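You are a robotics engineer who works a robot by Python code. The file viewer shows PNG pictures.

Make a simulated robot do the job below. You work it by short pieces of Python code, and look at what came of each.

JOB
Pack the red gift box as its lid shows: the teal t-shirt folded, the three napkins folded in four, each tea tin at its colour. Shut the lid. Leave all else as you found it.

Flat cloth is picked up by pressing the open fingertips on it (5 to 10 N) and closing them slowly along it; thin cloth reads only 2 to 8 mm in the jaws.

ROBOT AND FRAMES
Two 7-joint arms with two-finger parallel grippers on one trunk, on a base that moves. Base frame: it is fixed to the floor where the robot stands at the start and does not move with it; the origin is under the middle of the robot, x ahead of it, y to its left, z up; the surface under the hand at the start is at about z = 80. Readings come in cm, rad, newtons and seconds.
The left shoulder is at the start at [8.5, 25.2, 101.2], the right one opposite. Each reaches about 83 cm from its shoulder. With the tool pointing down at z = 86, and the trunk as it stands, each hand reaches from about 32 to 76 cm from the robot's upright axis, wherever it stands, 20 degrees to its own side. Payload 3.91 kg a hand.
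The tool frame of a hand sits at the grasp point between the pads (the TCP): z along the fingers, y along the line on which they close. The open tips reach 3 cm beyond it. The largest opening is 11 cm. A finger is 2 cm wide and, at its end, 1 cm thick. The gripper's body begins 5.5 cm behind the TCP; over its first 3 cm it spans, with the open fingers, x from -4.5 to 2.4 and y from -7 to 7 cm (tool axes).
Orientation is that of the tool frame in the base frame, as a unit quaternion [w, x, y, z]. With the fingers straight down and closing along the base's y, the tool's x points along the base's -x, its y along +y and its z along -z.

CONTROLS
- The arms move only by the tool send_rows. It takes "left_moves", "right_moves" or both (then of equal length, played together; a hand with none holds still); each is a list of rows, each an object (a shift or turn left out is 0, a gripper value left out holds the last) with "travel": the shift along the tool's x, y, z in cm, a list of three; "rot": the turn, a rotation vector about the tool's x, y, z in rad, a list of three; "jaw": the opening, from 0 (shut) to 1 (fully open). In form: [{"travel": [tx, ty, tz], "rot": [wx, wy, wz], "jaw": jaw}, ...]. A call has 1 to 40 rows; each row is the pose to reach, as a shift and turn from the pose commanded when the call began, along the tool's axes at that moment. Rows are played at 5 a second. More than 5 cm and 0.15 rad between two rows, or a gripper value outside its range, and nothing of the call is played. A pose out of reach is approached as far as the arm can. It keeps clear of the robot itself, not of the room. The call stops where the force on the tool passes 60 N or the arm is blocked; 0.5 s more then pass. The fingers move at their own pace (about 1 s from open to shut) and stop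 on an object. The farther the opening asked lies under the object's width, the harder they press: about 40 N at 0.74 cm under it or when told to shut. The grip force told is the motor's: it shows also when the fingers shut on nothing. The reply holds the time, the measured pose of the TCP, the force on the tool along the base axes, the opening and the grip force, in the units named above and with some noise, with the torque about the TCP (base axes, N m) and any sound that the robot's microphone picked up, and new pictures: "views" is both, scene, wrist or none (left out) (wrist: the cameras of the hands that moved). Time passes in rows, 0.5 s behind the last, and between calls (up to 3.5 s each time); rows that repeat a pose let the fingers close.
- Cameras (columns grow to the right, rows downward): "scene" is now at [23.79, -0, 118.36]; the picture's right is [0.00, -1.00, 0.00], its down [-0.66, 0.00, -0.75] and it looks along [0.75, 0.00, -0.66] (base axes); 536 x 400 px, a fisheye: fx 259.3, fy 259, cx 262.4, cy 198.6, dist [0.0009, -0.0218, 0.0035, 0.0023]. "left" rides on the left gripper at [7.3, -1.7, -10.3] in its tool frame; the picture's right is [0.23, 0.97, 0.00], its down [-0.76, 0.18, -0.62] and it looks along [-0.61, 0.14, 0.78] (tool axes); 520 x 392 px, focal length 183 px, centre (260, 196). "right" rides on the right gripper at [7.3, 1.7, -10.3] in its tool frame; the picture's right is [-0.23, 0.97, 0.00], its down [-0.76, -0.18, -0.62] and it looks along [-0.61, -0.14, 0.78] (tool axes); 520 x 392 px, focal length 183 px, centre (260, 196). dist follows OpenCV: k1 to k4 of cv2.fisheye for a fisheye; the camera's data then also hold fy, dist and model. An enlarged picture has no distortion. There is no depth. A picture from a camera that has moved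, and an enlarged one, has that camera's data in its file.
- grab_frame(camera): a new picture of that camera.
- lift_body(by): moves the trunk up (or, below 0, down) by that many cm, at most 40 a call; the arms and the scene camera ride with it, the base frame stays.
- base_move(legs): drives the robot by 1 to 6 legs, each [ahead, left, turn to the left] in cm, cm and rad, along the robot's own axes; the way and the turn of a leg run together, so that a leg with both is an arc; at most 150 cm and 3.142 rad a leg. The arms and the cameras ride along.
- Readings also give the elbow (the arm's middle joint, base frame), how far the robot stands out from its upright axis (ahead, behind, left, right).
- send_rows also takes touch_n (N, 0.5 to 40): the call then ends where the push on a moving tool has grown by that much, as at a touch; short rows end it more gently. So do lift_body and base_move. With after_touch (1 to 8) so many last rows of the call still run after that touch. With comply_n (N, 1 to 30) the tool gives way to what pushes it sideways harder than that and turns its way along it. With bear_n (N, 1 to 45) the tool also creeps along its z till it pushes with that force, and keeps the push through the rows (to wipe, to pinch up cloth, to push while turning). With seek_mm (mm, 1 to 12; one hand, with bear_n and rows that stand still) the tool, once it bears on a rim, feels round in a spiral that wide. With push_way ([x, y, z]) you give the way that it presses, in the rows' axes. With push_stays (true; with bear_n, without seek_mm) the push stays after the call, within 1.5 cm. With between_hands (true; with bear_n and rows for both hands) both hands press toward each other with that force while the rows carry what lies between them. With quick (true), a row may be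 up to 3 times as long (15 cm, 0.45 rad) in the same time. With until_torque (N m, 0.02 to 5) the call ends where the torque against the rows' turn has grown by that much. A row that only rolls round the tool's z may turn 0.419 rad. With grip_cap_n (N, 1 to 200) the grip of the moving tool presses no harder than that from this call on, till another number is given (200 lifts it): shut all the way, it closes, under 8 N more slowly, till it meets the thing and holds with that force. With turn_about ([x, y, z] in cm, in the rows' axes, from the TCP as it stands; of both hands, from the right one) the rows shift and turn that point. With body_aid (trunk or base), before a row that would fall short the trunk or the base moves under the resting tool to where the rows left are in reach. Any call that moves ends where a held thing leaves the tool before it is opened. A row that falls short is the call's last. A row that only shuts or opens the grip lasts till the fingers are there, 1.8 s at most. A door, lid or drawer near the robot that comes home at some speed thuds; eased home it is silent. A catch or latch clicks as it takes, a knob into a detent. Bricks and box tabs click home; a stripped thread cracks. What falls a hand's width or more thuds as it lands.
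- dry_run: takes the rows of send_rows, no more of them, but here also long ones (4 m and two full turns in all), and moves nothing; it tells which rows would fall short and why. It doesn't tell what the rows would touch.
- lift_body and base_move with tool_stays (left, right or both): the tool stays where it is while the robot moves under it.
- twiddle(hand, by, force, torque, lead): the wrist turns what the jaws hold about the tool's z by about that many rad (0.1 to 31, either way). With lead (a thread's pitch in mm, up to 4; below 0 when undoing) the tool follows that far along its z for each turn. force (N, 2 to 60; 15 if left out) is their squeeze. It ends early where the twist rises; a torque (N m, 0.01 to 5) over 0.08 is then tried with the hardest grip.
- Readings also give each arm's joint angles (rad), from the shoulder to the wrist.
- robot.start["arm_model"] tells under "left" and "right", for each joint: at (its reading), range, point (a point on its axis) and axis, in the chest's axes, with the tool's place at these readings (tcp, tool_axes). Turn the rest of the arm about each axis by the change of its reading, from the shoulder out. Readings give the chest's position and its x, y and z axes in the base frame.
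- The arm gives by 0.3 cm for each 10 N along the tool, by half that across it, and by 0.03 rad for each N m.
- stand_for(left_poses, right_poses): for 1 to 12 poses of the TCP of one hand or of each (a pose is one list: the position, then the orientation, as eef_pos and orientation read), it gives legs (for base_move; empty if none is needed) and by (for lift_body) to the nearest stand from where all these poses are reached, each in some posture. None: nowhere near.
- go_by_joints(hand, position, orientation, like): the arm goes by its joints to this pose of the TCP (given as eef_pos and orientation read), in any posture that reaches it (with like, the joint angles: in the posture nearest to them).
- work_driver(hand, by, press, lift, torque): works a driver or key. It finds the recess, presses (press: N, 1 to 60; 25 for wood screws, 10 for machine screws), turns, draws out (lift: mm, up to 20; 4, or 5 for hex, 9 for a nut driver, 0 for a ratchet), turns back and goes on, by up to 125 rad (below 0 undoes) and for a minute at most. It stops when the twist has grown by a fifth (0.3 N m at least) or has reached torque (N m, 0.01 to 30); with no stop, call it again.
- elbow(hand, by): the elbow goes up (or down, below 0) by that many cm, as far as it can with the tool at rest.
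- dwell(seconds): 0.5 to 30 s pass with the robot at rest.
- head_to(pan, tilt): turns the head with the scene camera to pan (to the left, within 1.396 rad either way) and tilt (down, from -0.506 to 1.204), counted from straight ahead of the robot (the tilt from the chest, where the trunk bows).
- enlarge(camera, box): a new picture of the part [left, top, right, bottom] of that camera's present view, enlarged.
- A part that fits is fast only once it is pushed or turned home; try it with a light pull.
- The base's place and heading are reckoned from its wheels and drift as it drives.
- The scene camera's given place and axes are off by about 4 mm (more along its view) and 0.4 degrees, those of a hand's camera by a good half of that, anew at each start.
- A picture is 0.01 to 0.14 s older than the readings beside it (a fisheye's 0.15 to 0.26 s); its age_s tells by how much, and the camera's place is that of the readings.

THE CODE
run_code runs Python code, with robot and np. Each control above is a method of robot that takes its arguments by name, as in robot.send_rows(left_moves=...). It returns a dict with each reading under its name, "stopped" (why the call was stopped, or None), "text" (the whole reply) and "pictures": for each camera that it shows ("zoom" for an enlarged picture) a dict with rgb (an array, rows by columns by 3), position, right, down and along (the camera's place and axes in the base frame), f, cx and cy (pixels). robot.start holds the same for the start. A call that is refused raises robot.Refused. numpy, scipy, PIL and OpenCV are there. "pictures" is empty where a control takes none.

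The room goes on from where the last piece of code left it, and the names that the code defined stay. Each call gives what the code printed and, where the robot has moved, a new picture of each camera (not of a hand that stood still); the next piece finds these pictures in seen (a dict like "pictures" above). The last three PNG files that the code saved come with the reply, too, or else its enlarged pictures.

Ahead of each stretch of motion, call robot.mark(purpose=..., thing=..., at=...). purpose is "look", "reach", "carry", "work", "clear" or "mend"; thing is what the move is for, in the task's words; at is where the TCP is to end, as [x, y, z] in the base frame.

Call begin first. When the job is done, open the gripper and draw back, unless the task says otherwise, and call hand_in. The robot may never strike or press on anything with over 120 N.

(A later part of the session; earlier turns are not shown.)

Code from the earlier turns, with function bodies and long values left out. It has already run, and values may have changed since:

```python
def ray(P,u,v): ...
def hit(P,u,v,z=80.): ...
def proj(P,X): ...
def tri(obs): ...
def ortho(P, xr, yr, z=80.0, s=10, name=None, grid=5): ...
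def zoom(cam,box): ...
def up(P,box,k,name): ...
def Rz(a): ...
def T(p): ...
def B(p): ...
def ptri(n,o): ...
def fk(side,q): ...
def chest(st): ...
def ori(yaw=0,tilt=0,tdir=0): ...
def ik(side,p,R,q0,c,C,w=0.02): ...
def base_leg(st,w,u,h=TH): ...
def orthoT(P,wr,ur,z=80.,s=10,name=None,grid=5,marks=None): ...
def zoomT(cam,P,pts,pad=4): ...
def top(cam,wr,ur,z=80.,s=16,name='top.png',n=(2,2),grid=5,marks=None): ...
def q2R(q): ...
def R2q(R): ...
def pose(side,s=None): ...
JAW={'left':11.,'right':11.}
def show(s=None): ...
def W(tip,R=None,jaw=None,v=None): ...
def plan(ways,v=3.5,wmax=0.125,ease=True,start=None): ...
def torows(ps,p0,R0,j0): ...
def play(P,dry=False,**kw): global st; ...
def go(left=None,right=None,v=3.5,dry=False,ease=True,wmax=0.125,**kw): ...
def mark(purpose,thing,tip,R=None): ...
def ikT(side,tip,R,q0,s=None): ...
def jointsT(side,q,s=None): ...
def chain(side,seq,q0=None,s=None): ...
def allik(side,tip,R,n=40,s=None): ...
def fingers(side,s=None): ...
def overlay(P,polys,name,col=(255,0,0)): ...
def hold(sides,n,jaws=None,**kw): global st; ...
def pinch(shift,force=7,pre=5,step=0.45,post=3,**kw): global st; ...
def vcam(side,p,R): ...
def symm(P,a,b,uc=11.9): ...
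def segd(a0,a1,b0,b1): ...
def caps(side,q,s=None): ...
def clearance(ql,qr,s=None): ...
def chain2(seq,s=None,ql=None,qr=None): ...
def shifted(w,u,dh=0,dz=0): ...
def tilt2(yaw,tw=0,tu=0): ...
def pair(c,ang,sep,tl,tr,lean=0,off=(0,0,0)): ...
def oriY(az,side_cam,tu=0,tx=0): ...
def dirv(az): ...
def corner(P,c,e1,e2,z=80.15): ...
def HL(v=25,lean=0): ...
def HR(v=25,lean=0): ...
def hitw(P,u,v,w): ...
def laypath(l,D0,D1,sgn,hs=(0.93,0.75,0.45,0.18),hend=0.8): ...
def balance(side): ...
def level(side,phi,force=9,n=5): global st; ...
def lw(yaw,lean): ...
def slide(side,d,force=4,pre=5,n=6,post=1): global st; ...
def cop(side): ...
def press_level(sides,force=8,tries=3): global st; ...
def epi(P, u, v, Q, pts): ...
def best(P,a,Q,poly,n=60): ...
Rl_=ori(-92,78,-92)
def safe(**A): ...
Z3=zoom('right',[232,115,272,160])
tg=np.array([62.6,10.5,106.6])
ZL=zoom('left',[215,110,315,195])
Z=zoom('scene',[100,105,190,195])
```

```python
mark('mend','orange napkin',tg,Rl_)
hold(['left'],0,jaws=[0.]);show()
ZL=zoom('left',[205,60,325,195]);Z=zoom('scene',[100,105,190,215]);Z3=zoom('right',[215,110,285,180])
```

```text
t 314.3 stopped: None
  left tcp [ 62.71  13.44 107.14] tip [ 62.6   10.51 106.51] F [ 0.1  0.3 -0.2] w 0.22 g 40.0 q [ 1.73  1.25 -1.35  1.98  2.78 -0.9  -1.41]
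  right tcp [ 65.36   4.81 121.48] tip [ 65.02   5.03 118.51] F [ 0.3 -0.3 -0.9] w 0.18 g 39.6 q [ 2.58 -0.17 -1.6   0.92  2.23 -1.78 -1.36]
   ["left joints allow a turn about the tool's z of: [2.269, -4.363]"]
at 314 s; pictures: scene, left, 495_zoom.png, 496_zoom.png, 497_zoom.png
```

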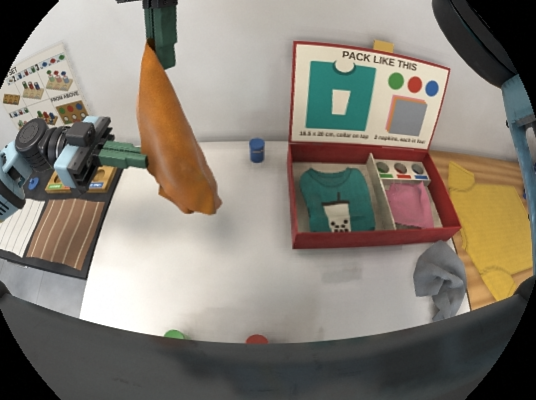

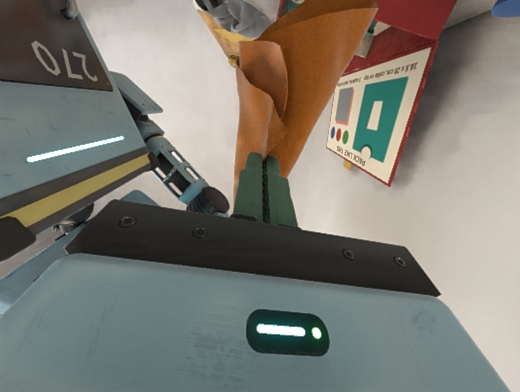

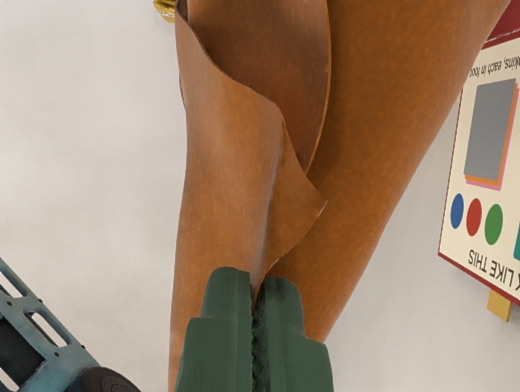

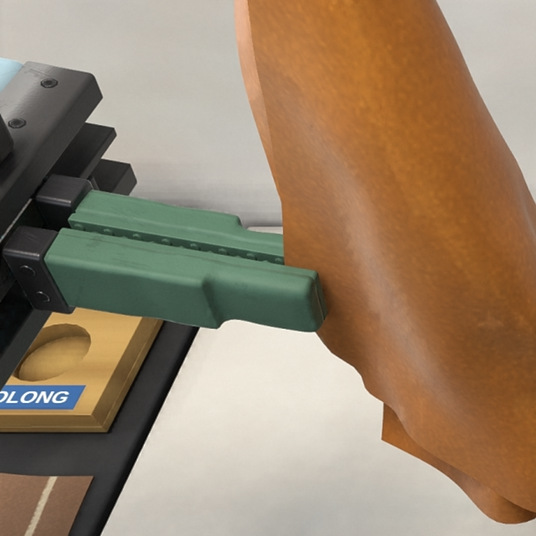

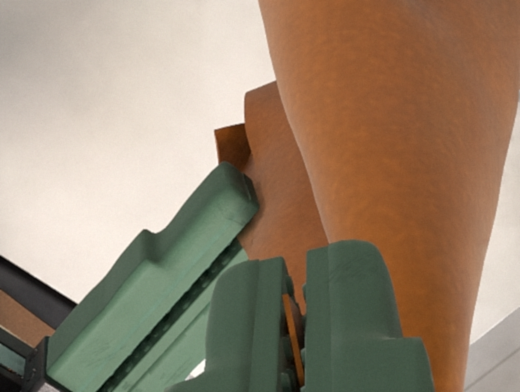

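```python
mark('mend','orange napkin',[62,18,109.5],HL(12))
safe(left=[W([62.6,13.5,106.5],ori(-91,58,-91)),W([62.4,16,108],HL(35)),W([62,17.5,109.5],HL(12))],
     right=[W([64.5,3.5,116],Rz(np.radians(55))@HR(8)),W([63.3,1.5,112.5],Rz(np.radians(25))@HR(6)),W([62,0,109.5],HR(4))],v=2.2,wmax=0.11);show()
Z=zoom('scene',[70,120,280,290]);ZL=zoom('left',[190,20,350,210]);ZR=zoom('right',[180,20,340,210])
```

```text
t 317.7 stopped: None
  left tcp [ 61.93  17.82 112.44] tip [ 61.94  17.19 109.51] F [ 0.  -9.2  0. ] w 0.22 g 40.3 q [ 2.31  1.   -1.42  1.99  1.99 -1.68 -0.49]
  right tcp [6.1880e+01 4.0000e-02 1.1247e+02] tip [ 61.88   0.29 109.48] F [ 0.3  9.2 -0.6] w 0.18 g 39.9 q [ 2.65  0.09 -1.82  1.56  2.23 -1.34 -0.24]
   ["left joints allow a turn about the tool's z of: [2.618, -3.665]", "right joints allow a turn about the tool's z of: [1.222, -2.967]"]
at 318 s; pictures: scene, right, left, 501_zoom.png, 502_zoom.png, 503_zoom.png
```

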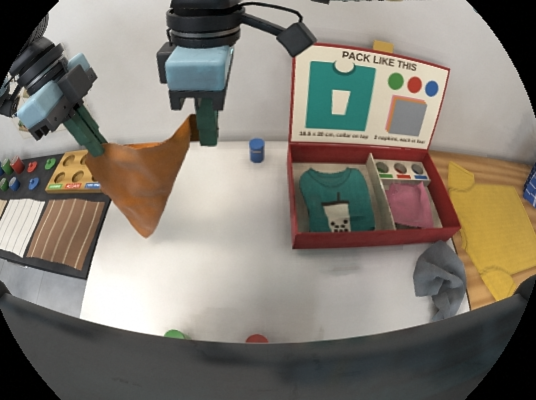

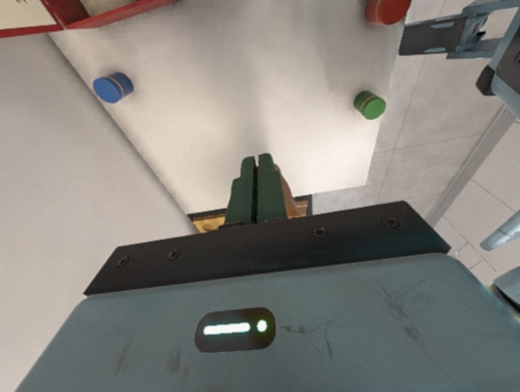

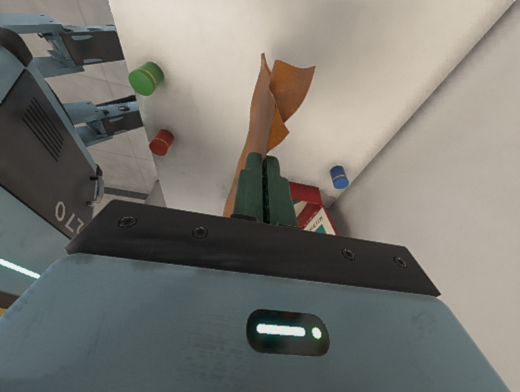

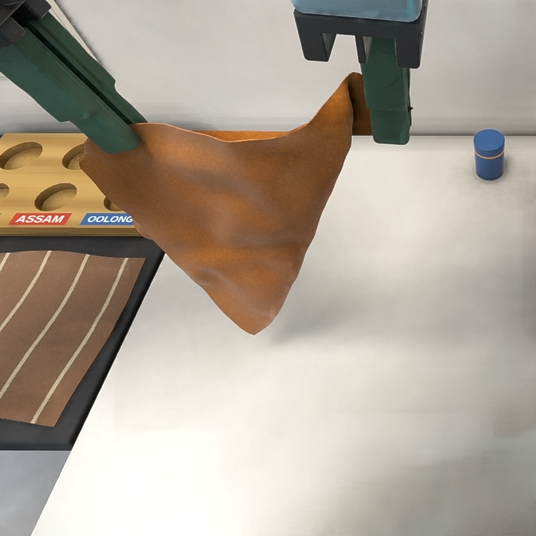

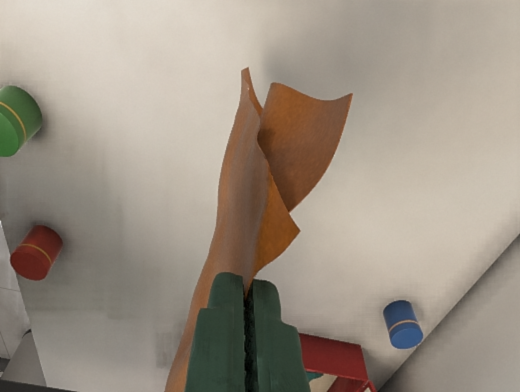

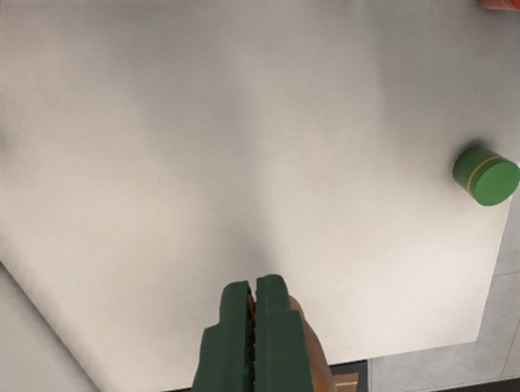

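```python
mark('mend','orange napkin',[62,18.3,109.5],HL(45))
go(left=[W([62,17.0,109.5],HL(25),v=0.3),W([62,18.3,109.8],HL(45),v=0.3)],grip_cap_n=2);show()
Z=zoom('scene',[70,120,280,290]);ZL=zoom('left',[190,20,350,210])
```

```text
t 320.1 stopped: None
  left tcp [ 62.01  20.74 111.94] tip [ 62.02  18.63 109.81] F [ 0.2  0.1 -0.2] w 0.18 g 3.7 q [ 2.09  1.29 -1.32  1.96  2.3  -1.33 -0.86]
  right tcp [ 61.96  -0.21 112.5 ] tip [ 61.96   0.   109.51] F [ 0.4 -0.2 -0.9] w 0.18 g 40.0 q [ 2.65  0.09 -1.82  1.56  2.23 -1.36 -0.24]
   ["left joints allow a turn about the tool's z of: [2.269, -4.014]"]
at 320 s; pictures: scene, left, 506_zoom.png, 507_zoom.png
```

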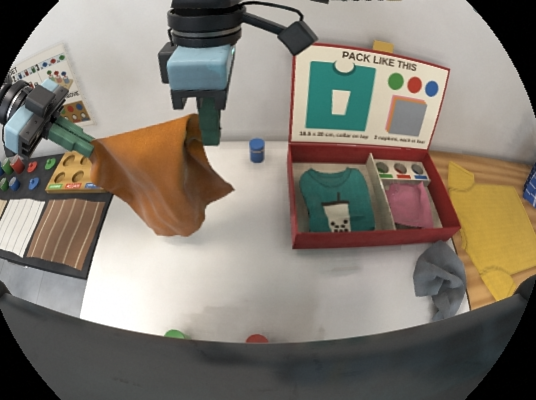

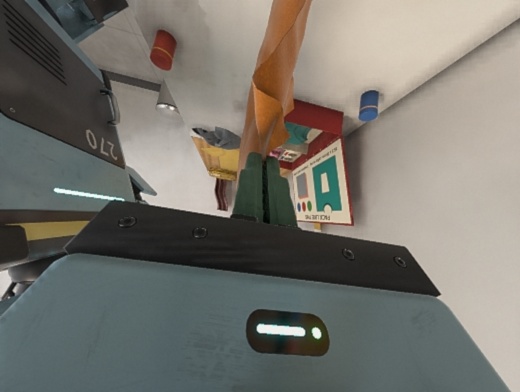

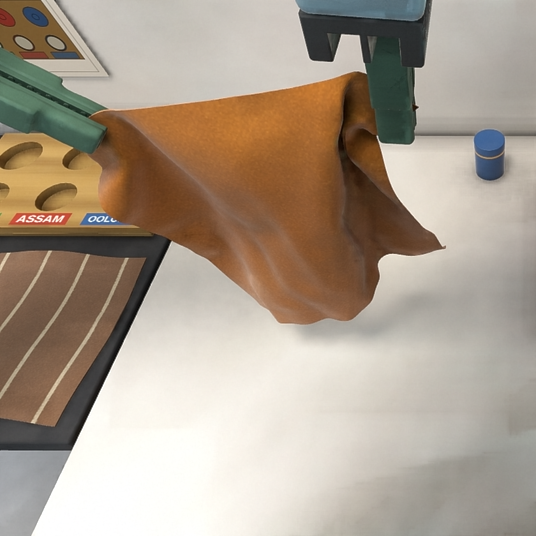

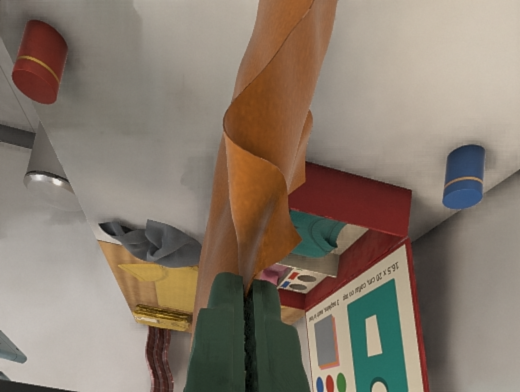

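```python
mark('mend','orange napkin',[62,20,109.5],HL(10))
go(left=[W([62,20.0,109.5],HL(10),v=0.5)],right=[W([62,-0.8,109],HR(0))],grip_cap_n=200,wmax=0.1);st=robot.dwell(seconds=1.5);show()
Z=zoom('scene',[60,100,280,290]);ZL=zoom('left',[190,10,350,210]);ZR=zoom('right',[180,20,340,210])
```

```text
t 323.7 stopped: None
  left tcp [ 62.01  20.45 112.45] tip [ 62.01  19.92 109.5 ] F [ 0.2 -3.5  0.4] w 0.18 g 40.2 q [ 2.28  1.04 -1.39  1.98  1.96 -1.74 -0.55]
  right tcp [ 62.02  -0.73 111.98] tip [ 62.02  -0.73 108.98] F [ 0.3  3.5 -1.6] w 0.18 g 40.1 q [ 2.65  0.06 -1.84  1.54  2.22 -1.4  -0.23]
at 324 s; pictures: scene, right, left, 511_zoom.png, 512_zoom.png, 513_zoom.png
```

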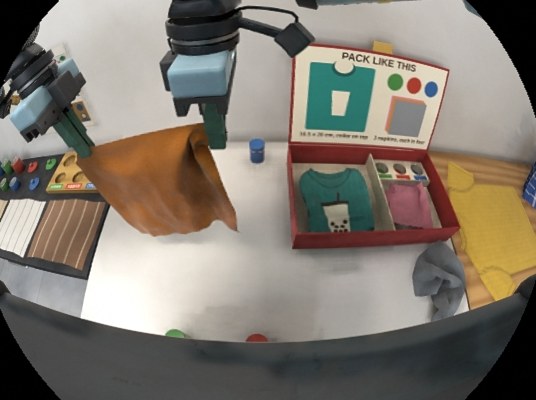

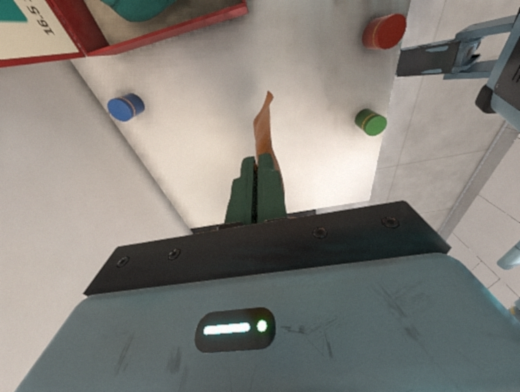

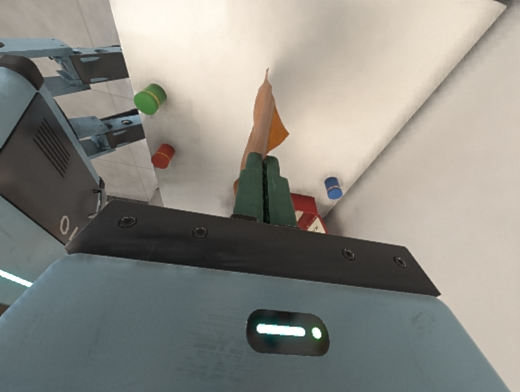

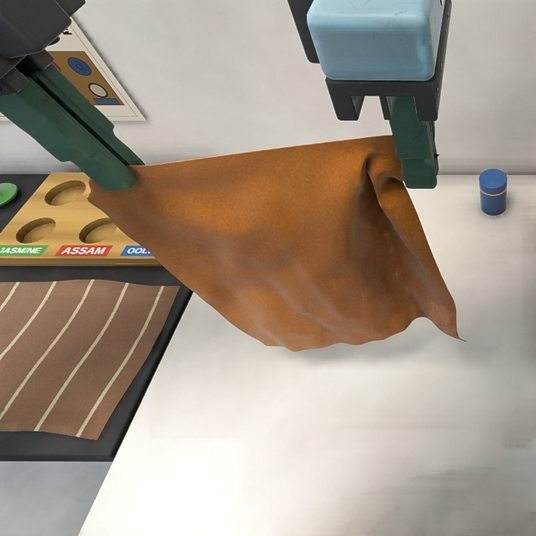

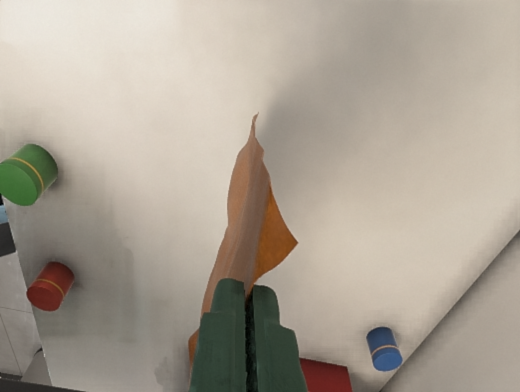

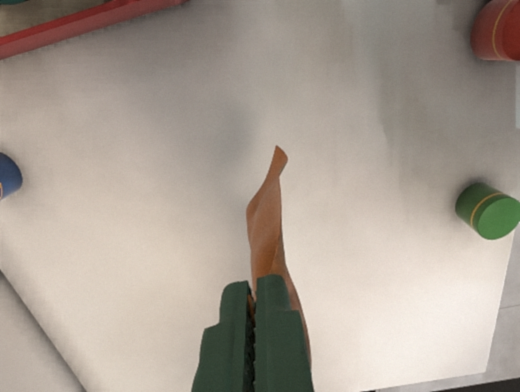

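```python
ptri('bottom R',[(Z,464,341),(ZR,277,146)]);ptri('bottom L',[(Z,266,345),(ZL,256,114)])
mark('mend','orange napkin',[52,20,108],HL(10))
safe(left=[W([52.2,20.0,108],HL(8))],right=[W([52,0.7,105.8],HR(-25))],v=1.8,wmax=0.08);show()
Z=zoom('scene',[60,180,280,320]);ZL=zoom('left',[190,10,350,210]);ZR=zoom('right',[180,20,340,210])
```

```text
bottom R [60.3 -2.2 88. ] [[4.2, 0.8], [0.4, 6.4]]
bottom L [61.9 20.9 84.4] [[0.6, -0.5], [-0.5, -0.9]]
right hand would fall short: row 7, 8 (row 7: the arm would meet the robot's body; short by 0.6 cm and 0.017 rad; the last pose is in reach with the trunk moved by 5.0 cm; with body_aid the robot looks for a place from which the rows are in reach)
t 323.7 stopped: None
  left tcp [ 62.01  20.45 112.45] tip [ 62.01  19.92 109.5 ] F [ 0.2 -3.5  0.4] w 0.18 g 40.2 q [ 2.28  1.04 -1.39  1.98  1.96 -1.74 -0.55]
  right tcp [ 62.02  -0.73 111.98] tip [ 62.02  -0.73 108.98] F [ 0.3  3.5 -1.6] w 0.18 g 40.1 q [ 2.65  0.06 -1.84  1.54  2.22 -1.4  -0.23]
at 324 s; pictures: scene, 516_zoom.png, 517_zoom.png, 518_zoom.png
```

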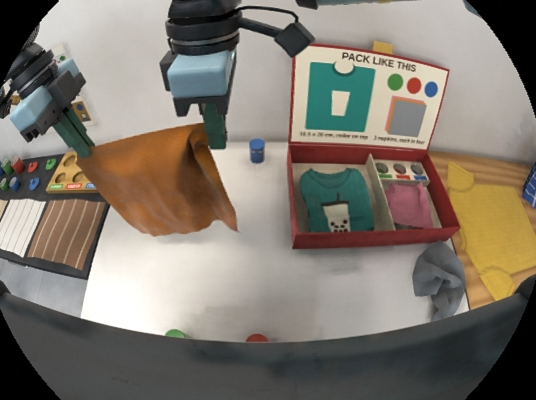

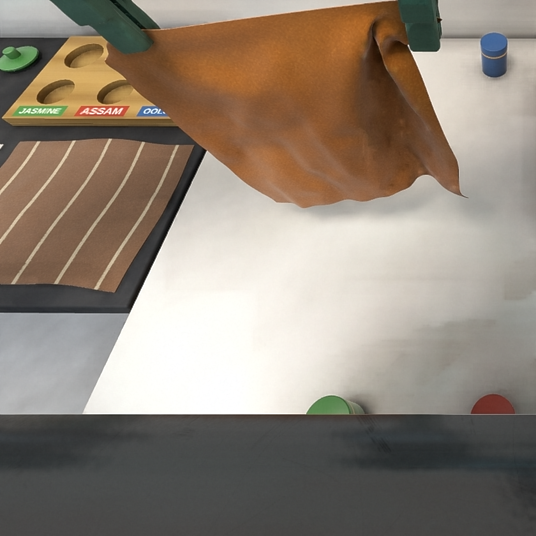

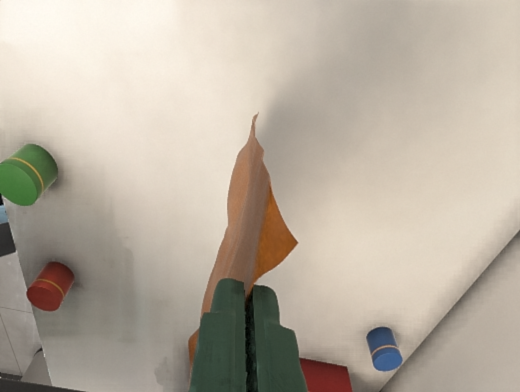

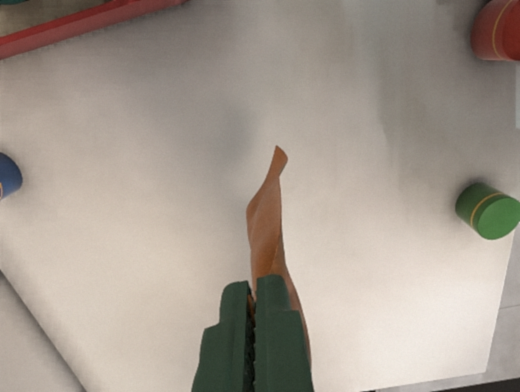

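```python
show()
p=robot.grab_frame(camera='scene')
from PIL import Image
Image.fromarray(p['pictures']['scene']['rgb']).resize((1072,800)).save('sc.png')
```

```text
t 323.7 stopped: None
  left tcp [ 62.01  20.45 112.45] tip [ 62.01  19.92 109.5 ] F [ 0.2 -3.5  0.4] w 0.18 g 40.2 q [ 2.28  1.04 -1.39  1.98  1.96 -1.74 -0.55]
  right tcp [ 62.02  -0.73 111.98] tip [ 62.02  -0.73 108.98] F [ 0.3  3.5 -1.6] w 0.18 g 40.1 q [ 2.65  0.06 -1.84  1.54  2.22 -1.4  -0.23]
at 324 s; pictures: sc.png
```

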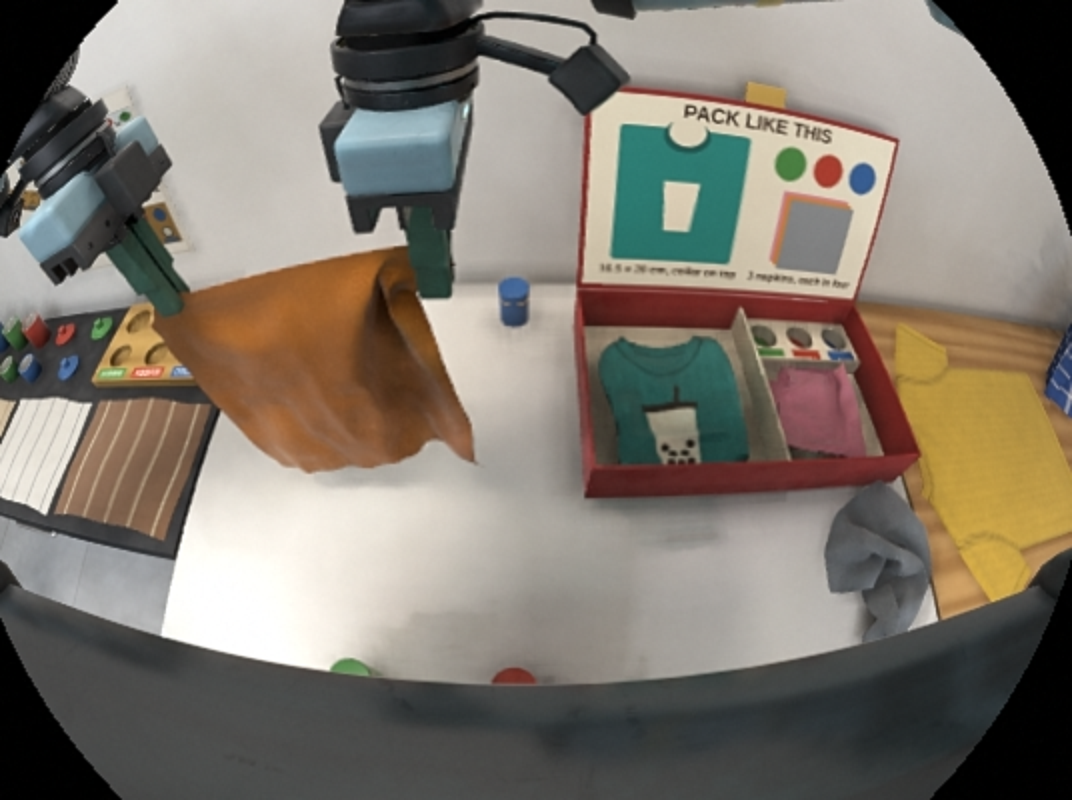

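```python
np.set_printoptions(precision=2,suppress=True)
print(HL(10)); print(HR(0)); print(HR(-20)); print(HL(10,20))
print(laypath(20,5,5,1))
print(pose('left'))
print(W([1,2,3],HL(10),3))
for cam in ['left','right']:
    p=robot.grab_frame(camera=cam)
    Image.fromarray(p['pictures'][cam]['rgb']).resize((1040,784)).save(cam+'.png')
```

```text
[[-0.    1.    0.  ]
 [ 0.98  0.   -0.17]
 [-0.17 -0.   -0.98]]
[[-0. -1.  0.]
 [-1.  0.  0.]
 [ 0.  0. -1.]]
[[-0.   -1.   -0.  ]
 [-0.94  0.   -0.34]
 [ 0.34  0.   -0.94]]
[[ 0.06  0.94  0.34]
 [ 0.98  0.   -0.17]
 [-0.16  0.34 -0.93]]
[(5, 100.3), (6.399999999999999, 98.6), (10.0, 95.0), (16.0, 89.0), (21.4, 83.6), (24.2, 80.8)]
(array([ 62.01,  20.45, 112.45]), array([[ 0.  ,  1.  , -0.  ],
       [ 0.98, -0.  , -0.18],
       [-0.18, -0.  , -0.98]]))
{'tip': array([1., 2., 3.]), 'R': array([[-0.  ,  1.  ,  0.  ],
       [ 0.98,  0.  , -0.17],
       [-0.17, -0.  , -0.98]]), 'jaw': 3, 'v': None}
at 324 s; pictures: left.png, right.png
```

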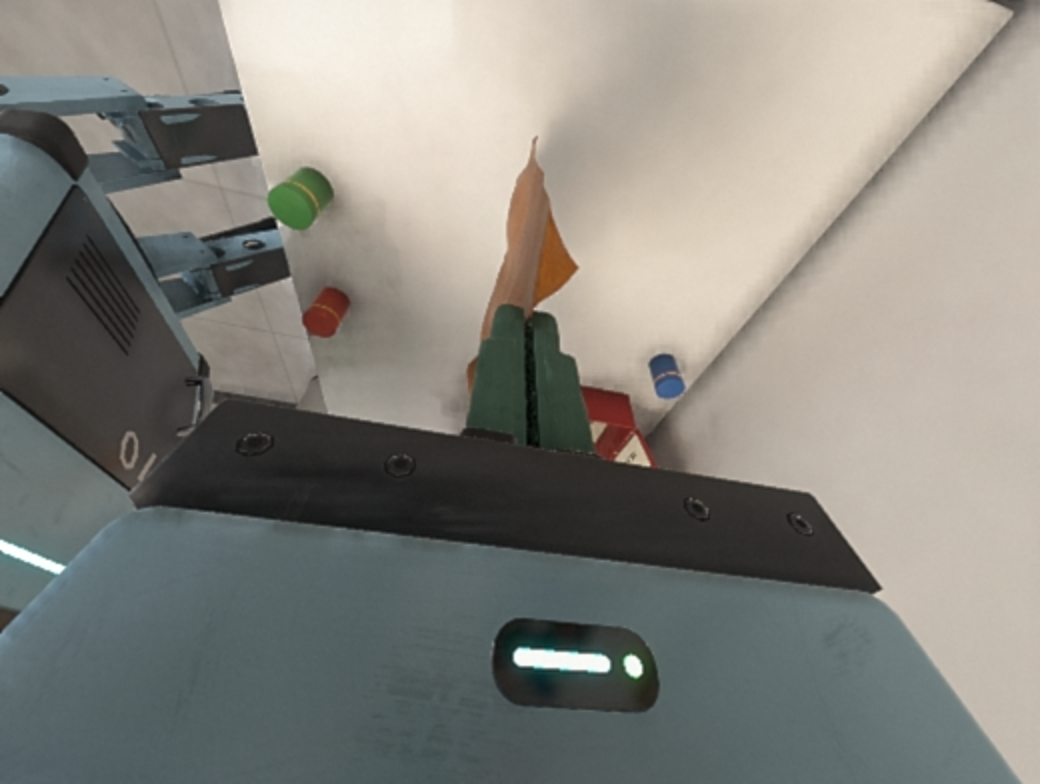

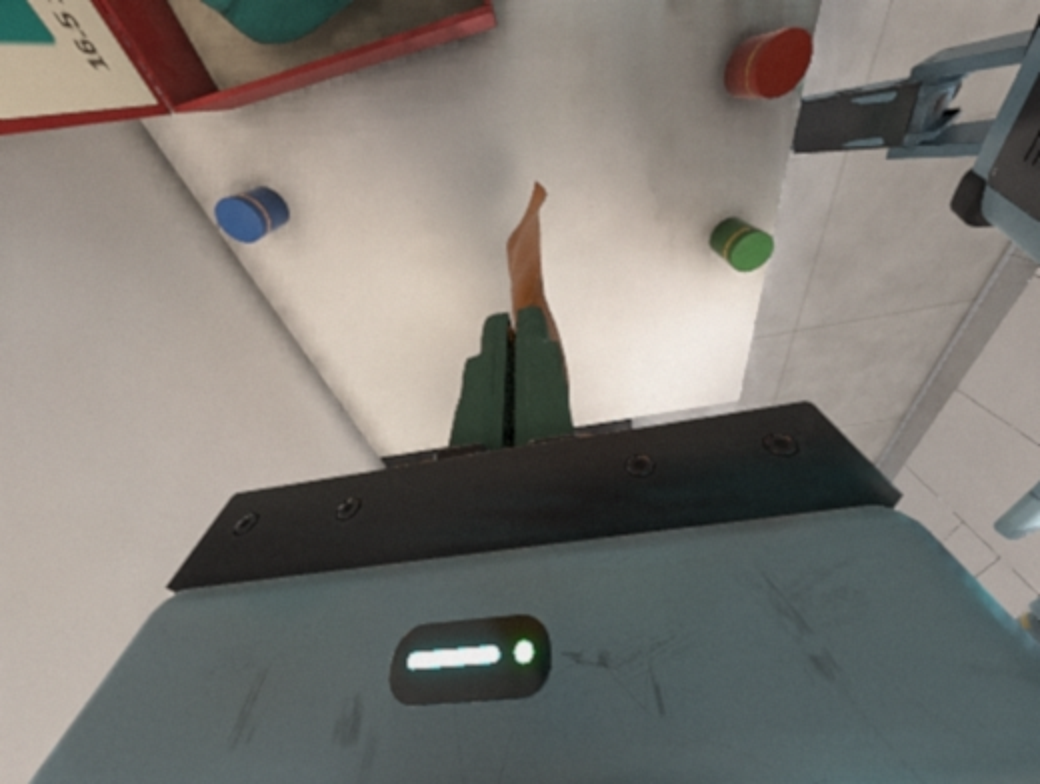

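```python
Z=zoom('scene',[60,100,260,250])
```

```text
at 324 s; pictures: 523_zoom.png
```

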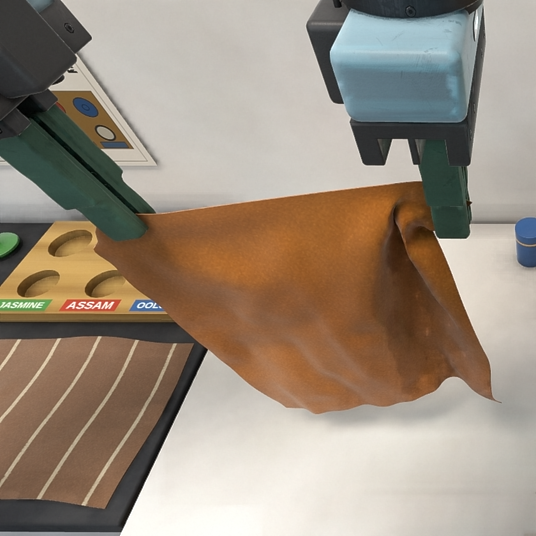

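```python
def exitpt(tip,R,side,up):
    # point where the top edge leaves the clamp
    return np.array(tip)-up*R[:,2]-1.0*R[:,0]
pl,Rl=pose('left');pr,Rr=pose('right')
eL=exitpt(pl+3*Rl[:,2],Rl,'left',0.7);eR=exitpt(pr+3*Rr[:,2],Rr,'right',2.5);print(eL,eR,np.linalg.norm(eL-eR))
def tipfor(e,R,up): return np.array(e,float)+up*R[:,2]+1.0*R[:,0]
def WW(w,z,uL,sep,vl,vr,lean,dzR=0,jaw=None,v=None):
    RL=HL(vl,lean);RR=HR(vr,lean)
    return W(tipfor([w,uL,z],RL,0.7),RL,jaw,v),W(tipfor([w,uL-sep,z+dzR],RR,2.5),RR,jaw,v)
for w,vr,lean in [(55,-25,-20),(54,-25,-25),(54,-30,-25),(53,-30,-30)]:
    a,b=WW(w,107.5,20,18.4,5,vr,lean)
    print(w,vr,lean,a['tip'],b['tip']);go(left=[a],right=[b],dry=True)
```

```text
[ 62.01  19.06 110.36] [ 62.02   0.27 111.48] 18.825997961065504
55 -25 -20 [ 54.73  20.94 106.76] [ 54.37  -0.36 105.77]
every row is in reach
54 -25 -25 [ 53.67  20.94 106.79] [ 53.22  -0.36 105.83]
every row is in reach
54 -30 -25 [ 53.67  20.94 106.79] [ 53.3   -0.52 105.99]
right hand would fall short: row 7, 8 (row 7: the arm would meet the robot's body; short by 1.1 cm and 0.087 rad; no clear posture reaches the last pose from here; it does with the base 7.1 cm ahead and 7.1 to the left; it does with the tool turned by [0.175, 0.105, -0.157] rad about the base axes; with body_aid the robot looks for a place from which the rows are in reach)
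53 -30 -30 [ 52.61  20.94 106.82] [ 52.17  -0.52 106.06]
right hand would fall short: row 6, 7, 8 (row 6: the arm would meet the robot's body; short by 0.8 cm and 0.07 rad; no clear posture reaches the last pose from here; it does with the base 7.1 cm ahead and 7.1 to the left; it does with the tool turned by [0.157, 0.122, -0.175] rad about the base axes; with body_aid the robot looks for a place from which the rows are in reach)
at 324 s; pictures: scene
```

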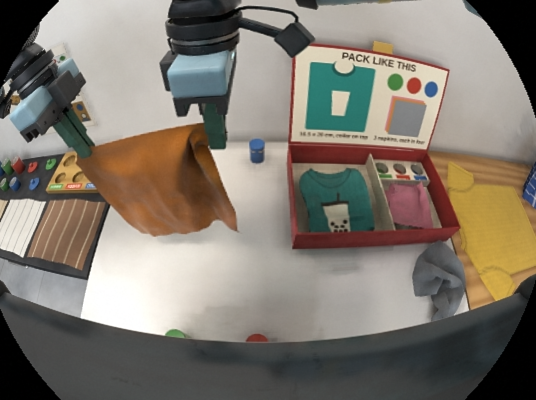

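```python
a,b=WW(55,107.5,20,18.4,5,-25,-20)
mark('work','orange napkin',b['tip'],b['R'])
safe(left=[a],right=[b],v=2.5,wmax=0.09);show()
P=robot.grab_frame(camera='scene')['pictures']['scene']
Z=zoom('scene',[40,120,280,330])
```

```text
t 326.6 stopped: None
  left tcp [ 55.77  21.23 109.54] tip [ 54.76  20.97 106.73] F [-0.1  0.5 -0.1] w 0.18 g 39.8 q [ 2.27  1.04 -1.48  2.03  2.18 -1.88 -0.44]
  right tcp [ 55.32   0.76 108.27] tip [ 54.39  -0.52 105.72] F [ 0.3 -0.5 -0.8] w 0.18 g 40.2 q [ 2.33 -0.2  -1.62  1.31  2.2  -2.01 -0.1 ]
   ["left joints allow a turn about the tool's z of: [2.618, -3.665]", "right joints allow a turn about the tool's z of: [0.0, -2.793]"]
at 327 s; pictures: scene, right, left, 532_zoom.png
```

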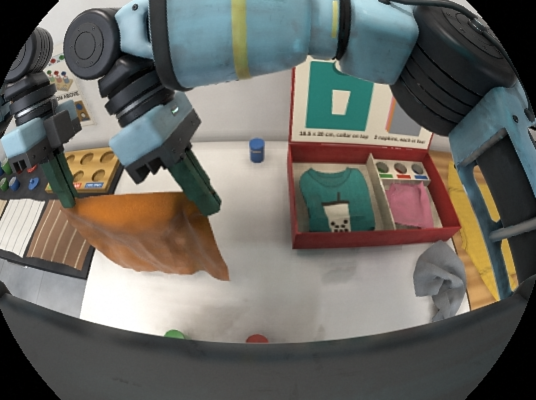

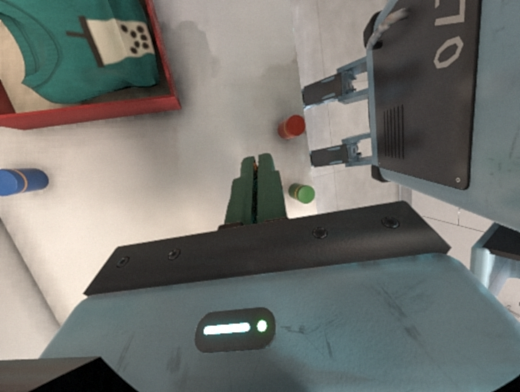

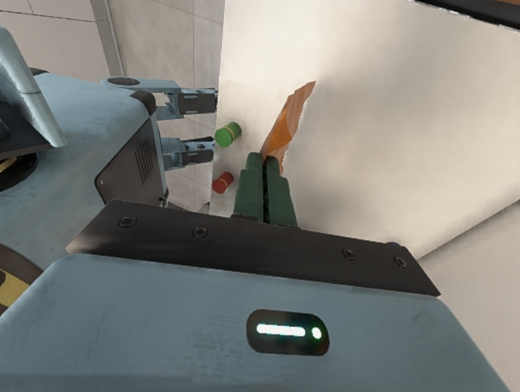

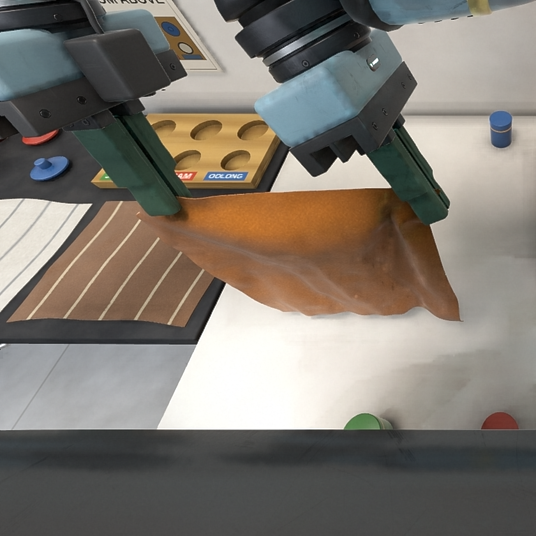

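```python
Z=zoom('scene',[60,180,240,300])
ZL=zoom('left',[240,60,340,180])
```

```text
at 328 s; pictures: 534_zoom.png, 535_zoom.png
```

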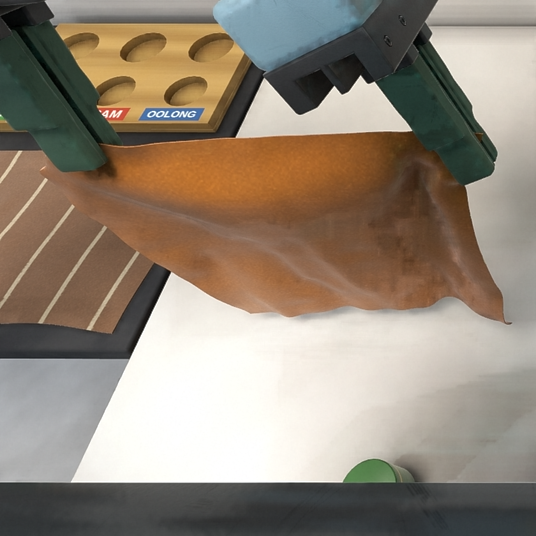

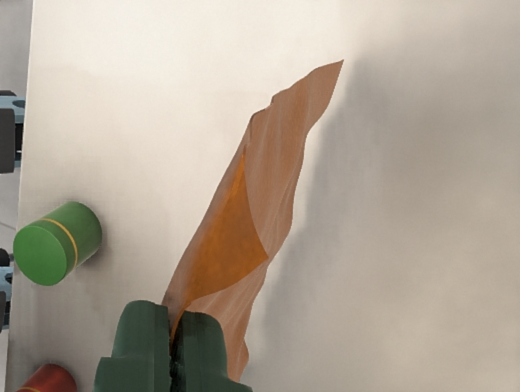

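```python
seq=[WW(w,z,20,18.45,5,-25,ln) for w,z,ln in [(56.4,105.8,-20),(59,103,-20),(64,98.2,-15),(69.3,93.6,-5)]]
mark('work','orange napkin',seq[-1][1]['tip'],seq[-1][1]['R'])
safe(left=[s[0] for s in seq],right=[s[1] for s in seq],v=2.0,wmax=0.09);show()
Ps=top('scene',(45,80),(-10,32),s=18)
```

```text
right hand would fall short: row 10, 11, 12, 13 (row 10: the arm would meet the robot's body; short by 0.9 cm and 0.017 rad; no clear posture reaches the last pose from here; it does with the base 10.0 cm ahead and 0.0 to the left; it does with the tool turned by [-0.07, -0.227, 0.105] rad about the base axes; with body_aid the robot looks for a place from which the rows are in reach)
t 326.6 stopped: None
  left tcp [ 55.77  21.23 109.54] tip [ 54.76  20.97 106.73] F [-0.1  0.5 -0.1] w 0.18 g 39.8 q [ 2.27  1.04 -1.48  2.03  2.18 -1.88 -0.44]
  right tcp [ 55.32   0.76 108.27] tip [ 54.39  -0.52 105.72] F [ 0.3 -0.5 -0.8] w 0.18 g 40.2 q [ 2.33 -0.2  -1.62  1.31  2.2  -2.01 -0.1 ]
   ["left joints allow a turn about the tool's z of: [2.618, -3.665]", "right joints allow a turn about the tool's z of: [0.0, -2.793]"]
at 328 s; pictures: scene, top.png
```

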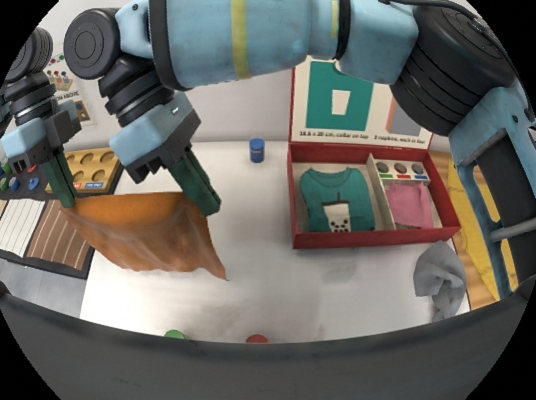

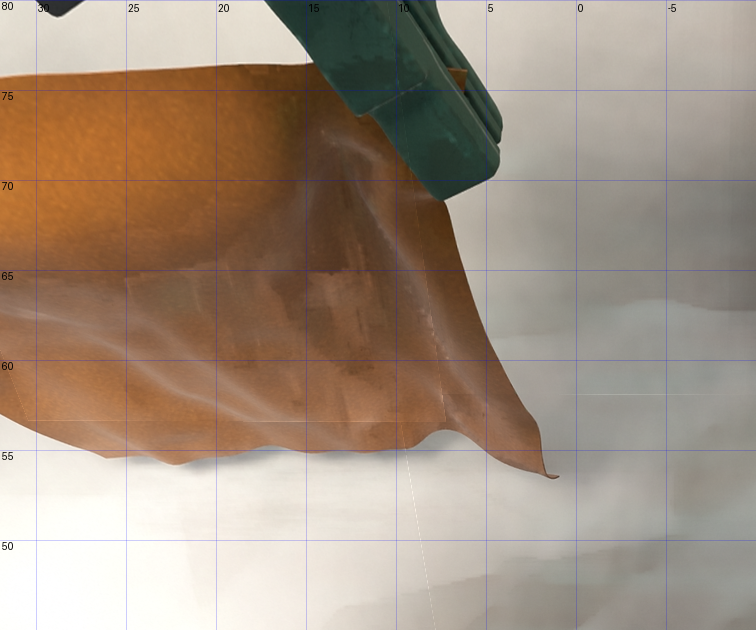

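```python
def dry(L,R,**k):
    P=plan(dict(left=L,right=R),**k);N=len(P['left']);out=[]
    for a in range(0,N,40):
        out.append(robot.dry_run(**{sd+'_moves':torows(P[sd][a:a+40],*pose(sd),JAW[sd]) for sd in P})['text'][:230])
    return N,out
for du,vr in [(0,-15),(-2,-18),(-3,-20),(-3,-25)]:
    path=[(56.4,105.8,-20,0.3,-25),(59,103,-20,0.6,(vr-25)/2),(64,98.2,-15,1,vr),(69.3,93.6,-5,1,vr),(67,93,10,1,vr),(62,89,30,1,vr),(56.5,82.5,45,1,vr)]
    seq=[WW(w,z,20+du*f,18.45,5,v_,ln) for w,z,ln,f,v_ in path]
    print(du,vr,dry([s[0] for s in seq],[s[1] for s in seq],v=2.5))
```

```text
0 -15 (19, ['left hand would fall short: row 16, 17, 18, 19 (row 16: joint 4 at its end (1 is at the shoulder); short by 1.4 cm and 0.035 rad; the last pose is in reach with the trunk moved by 5.0 cm; with body_aid the robot looks for a place '])
-2 -18 (19, ['left hand would fall short: row 16, 17, 18, 19 (row 16: joint 4 at its end (1 is at the shoulder); short by 1.7 cm and 0.052 rad; the last pose is in reach with the trunk moved by 5.0 cm; with body_aid the robot looks for a place '])
-3 -20 (19, ['left hand would fall short: row 16, 17, 18, 19 (row 16: joint 4 at its end (1 is at the shoulder); short by 1.8 cm and 0.052 rad; the last pose is in reach with the trunk moved by 5.0 cm; with body_aid the robot looks for a place '])
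-3 -25 (19, ['left hand would fall short: row 16, 17, 18, 19 (row 16: joint 4 at its end (1 is at the shoulder); short by 1.8 cm and 0.052 rad; the last pose is in reach with the trunk moved by 5.0 cm; with body_aid the robot looks for a place '])
at 328 s; pictures: scene
```

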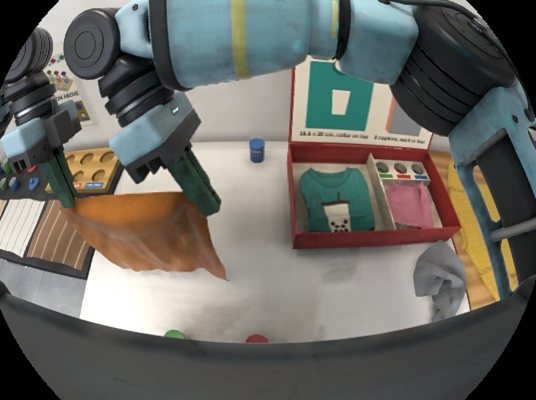

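```python
def dry(L,R,**k):
    P=plan({s:x for s,x in (('left',L),('right',R)) if x},**k);N=len(next(iter(P.values())));out=[]
    for a in range(0,N,40):
        t=robot.dry_run(**{sd+'_moves':torows(P[sd][a:a+40],*pose(sd),JAW[sd]) for sd in P})['text']
        import re
        out.append(re.findall(r'(\w+ hand would fall short: row [^;]*;[^;]*)',t) or t[:80])
    return N,out
for du,vr,dw,ln2 in [(-2,-18,0,25),(-2,-18,1.5,30),(-3,-20,1.5,30),(-3,-22,2,35),(-1,-15,2,35)]:
    path=[(56.6,105.8,-20,0.3,-25),(59.5+dw/3,103,-20,0.6,(vr-25)/2),(64+dw,98.2,-15,1,vr),(69.3+dw,93.6,-5,1,vr),(67+dw,93,5,1,vr),(62+dw,89,ln2*0.6,1,vr),(56+dw,82.5,ln2,1,vr)]
    seq=[WW(w,z,20+du*f,18.45,5,v_,ln) for w,z,ln,f,v_ in path]
    print(du,vr,dw,ln2,dry([s[0] for s in seq],[s[1] for s in seq],v=2.5))
```

```text
-2 -18 0 25 (18, [['left hand would fall short: row 18 (row 18: joint 4 at its end (1 is at the shoulder); short by 0.6 cm and 0.017 rad']])
-2 -18 1.5 30 (19, ['every row is in reach'])
-3 -20 1.5 30 (19, ['every row is in reach'])
-3 -22 2 35 (19, [['left hand would fall short: row 19 (row 19: joint 4 at its end (1 is at the shoulder); short by 0.8 cm and 0.017 rad']])
-1 -15 2 35 (19, ['every row is in reach'])
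at 328 s; pictures: scene
```

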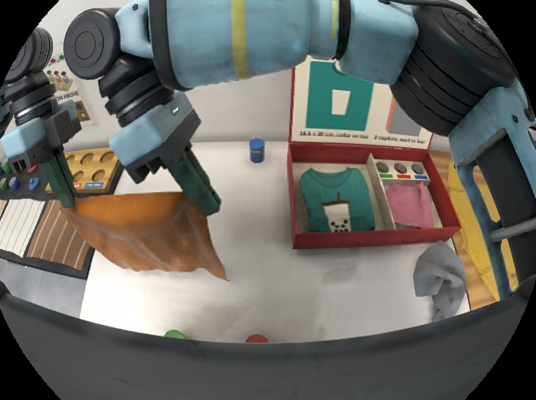

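```python
path=[(56.6,107.1,-20,0.75,-23),(58.6,105.4,-20,1,-21),(61.5,102.7,-18,1,-19),(66.5,98.1,-12,1,-18),(71.6,93.7,-3,1,-18)]
seq=[WW(w,z,20-2*f,18.45,5,v_,ln) for w,z,ln,f,v_ in path]
mark('work','orange napkin',seq[-1][1]['tip'],seq[-1][1]['R'])
safe(left=[s[0] for s in seq],right=[s[1] for s in seq],v=2.0,wmax=0.09);show()
Ps=top('scene',(45,80),(-10,32),s=18)
```

```text
t 331.6 stopped: None
  left tcp [71.63 19.22 95.87] tip [71.45 18.96 92.89] F [0.  0.5 0. ] w 0.18 g 39.7 q [ 2.06  0.83 -1.62  1.67  1.7  -1.52 -0.72]
  right tcp [71.65 -1.17 94.58] tip [71.49 -2.11 91.74] F [ 0.  -0.6 -1. ] w 0.18 g 40.2 q [ 2.17 -0.21 -1.92  0.98  1.83 -1.66 -0.45]
   ["left joints allow a turn about the tool's z of: [2.269, -3.665]", "right joints allow a turn about the tool's z of: [1.571, -2.443]"]
at 332 s; pictures: scene, right, left, top.png
```

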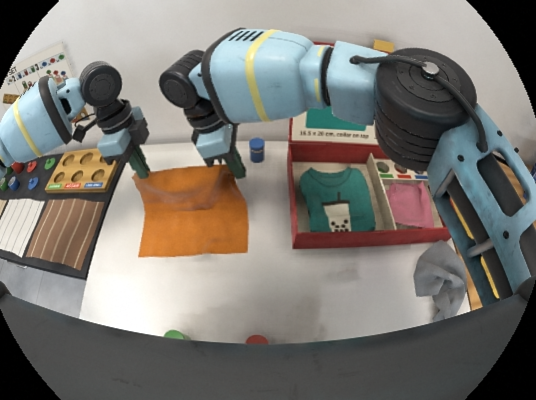

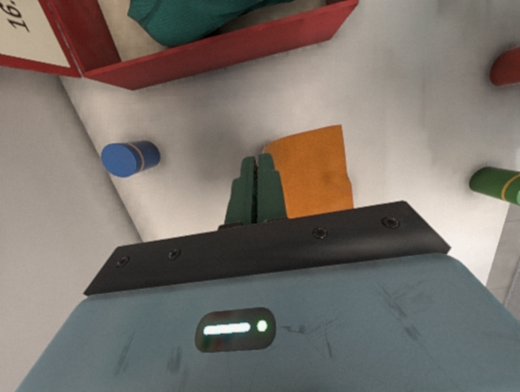

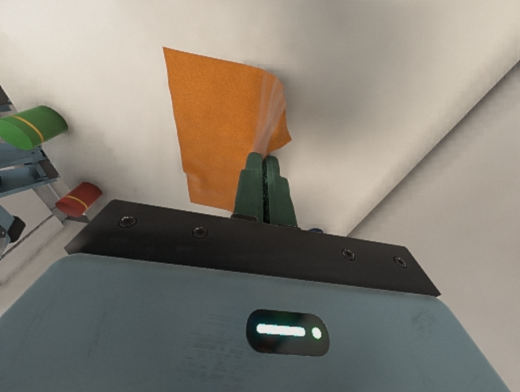

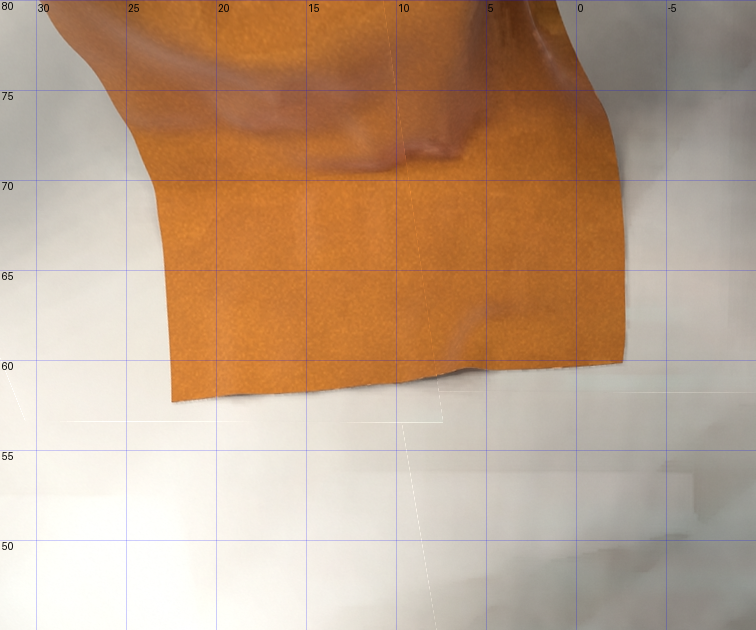

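```python
PL=robot.grab_frame(camera='left')['pictures']['left'];PR=robot.grab_frame(camera='right')['pictures']['right']
print('L corner',T(hit(PL,163.5,47,80.1)),'L side',T(hit(PL,255,66,80.1)),'R corner in L',T(hit(PL,189,201,80.1)))
print('R corner',T(hit(PR,342,124.5,80.1)),'R side',T(hit(PR,285,135,80.1)))
ZL=zoom('left',[150,30,320,200]);ZR=zoom('right',[230,100,370,220])
```

```text
L corner [58.28 22.95 80.1 ] L side [68.65 23.66 80.1 ] R corner in L [60.22 -1.61 80.1 ]
R corner [60.25 -3.19 80.1 ] R side [67.95 -3.53 80.1 ]
at 332 s; pictures: 564_zoom.png, 565_zoom.png
```

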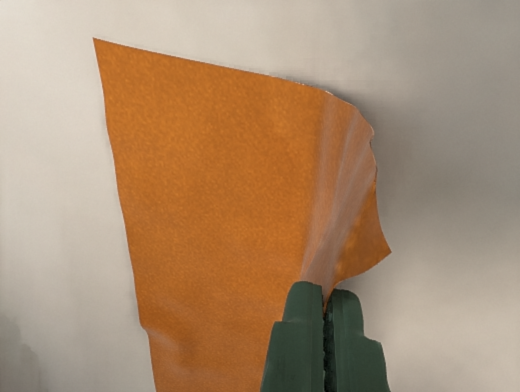

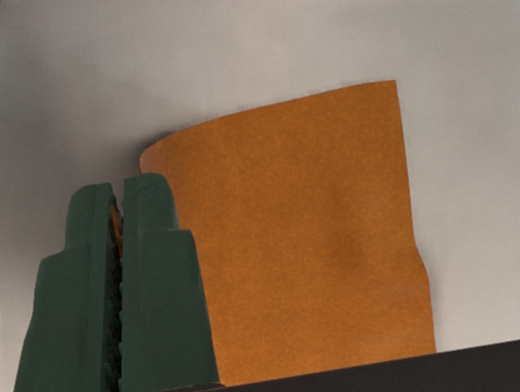

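```python
def WW2(wl,zl,wr,zr,uL,sep,vl,vr,lean,jaw=None,v=None):
    RL=HL(vl,lean);RR=HR(vr,lean)
    return W(tipfor([wl,uL,zl],RL,0.7),RL,jaw,v),W(tipfor([wr,uL-sep,zr],RR,2.5),RR,jaw,v)
seq=[WW2(66,92.0,67.0,92.3,17.8,18.45,5,-18,10),WW2(61.7,88.4,63.1,88.9,17.6,18.4,5,-18,22),WW2(59.4,83.6,61.2,84.6,17.5,18.4,5,-18,32)]
print(seq[-1][0]['tip'],seq[-1][1]['tip'])
mark('work','orange napkin',seq[-1][1]['tip'],seq[-1][1]['R'])
safe(left=[s[0] for s in seq],right=[s[1] for s in seq],v=2.0,wmax=0.09);show()
Ps=top('scene',(48,80),(-10,30),s=18)
ZL=zoom('left',[170,40,380,220]);ZR=zoom('right',[150,40,360,220])
```

```text
[59.82 18.44 82.93] [62.3  -2.62 82.85]
t 334.4 stopped: None
  left tcp [58.24 18.59 85.39] tip [59.82 18.33 82.86] F [-0.1  0.6  0.3] w 0.18 g 40.0 q [ 1.7   1.17 -1.8   2.48  0.5  -1.21 -0.05]
  right tcp [60.85 -1.67 85.18] tip [62.37 -2.58 82.76] F [ 0.4 -0.5 -0.8] w 0.18 g 40.4 q [ 2.12 -0.21 -2.1   1.74  1.2  -1.54  0.56]
   ["left joints allow a turn about the tool's z of: [3.316, -4.538]", "right joints allow a turn about the tool's z of: [2.793, -0.524]"]
at 334 s; pictures: scene, right, left, top.png
```

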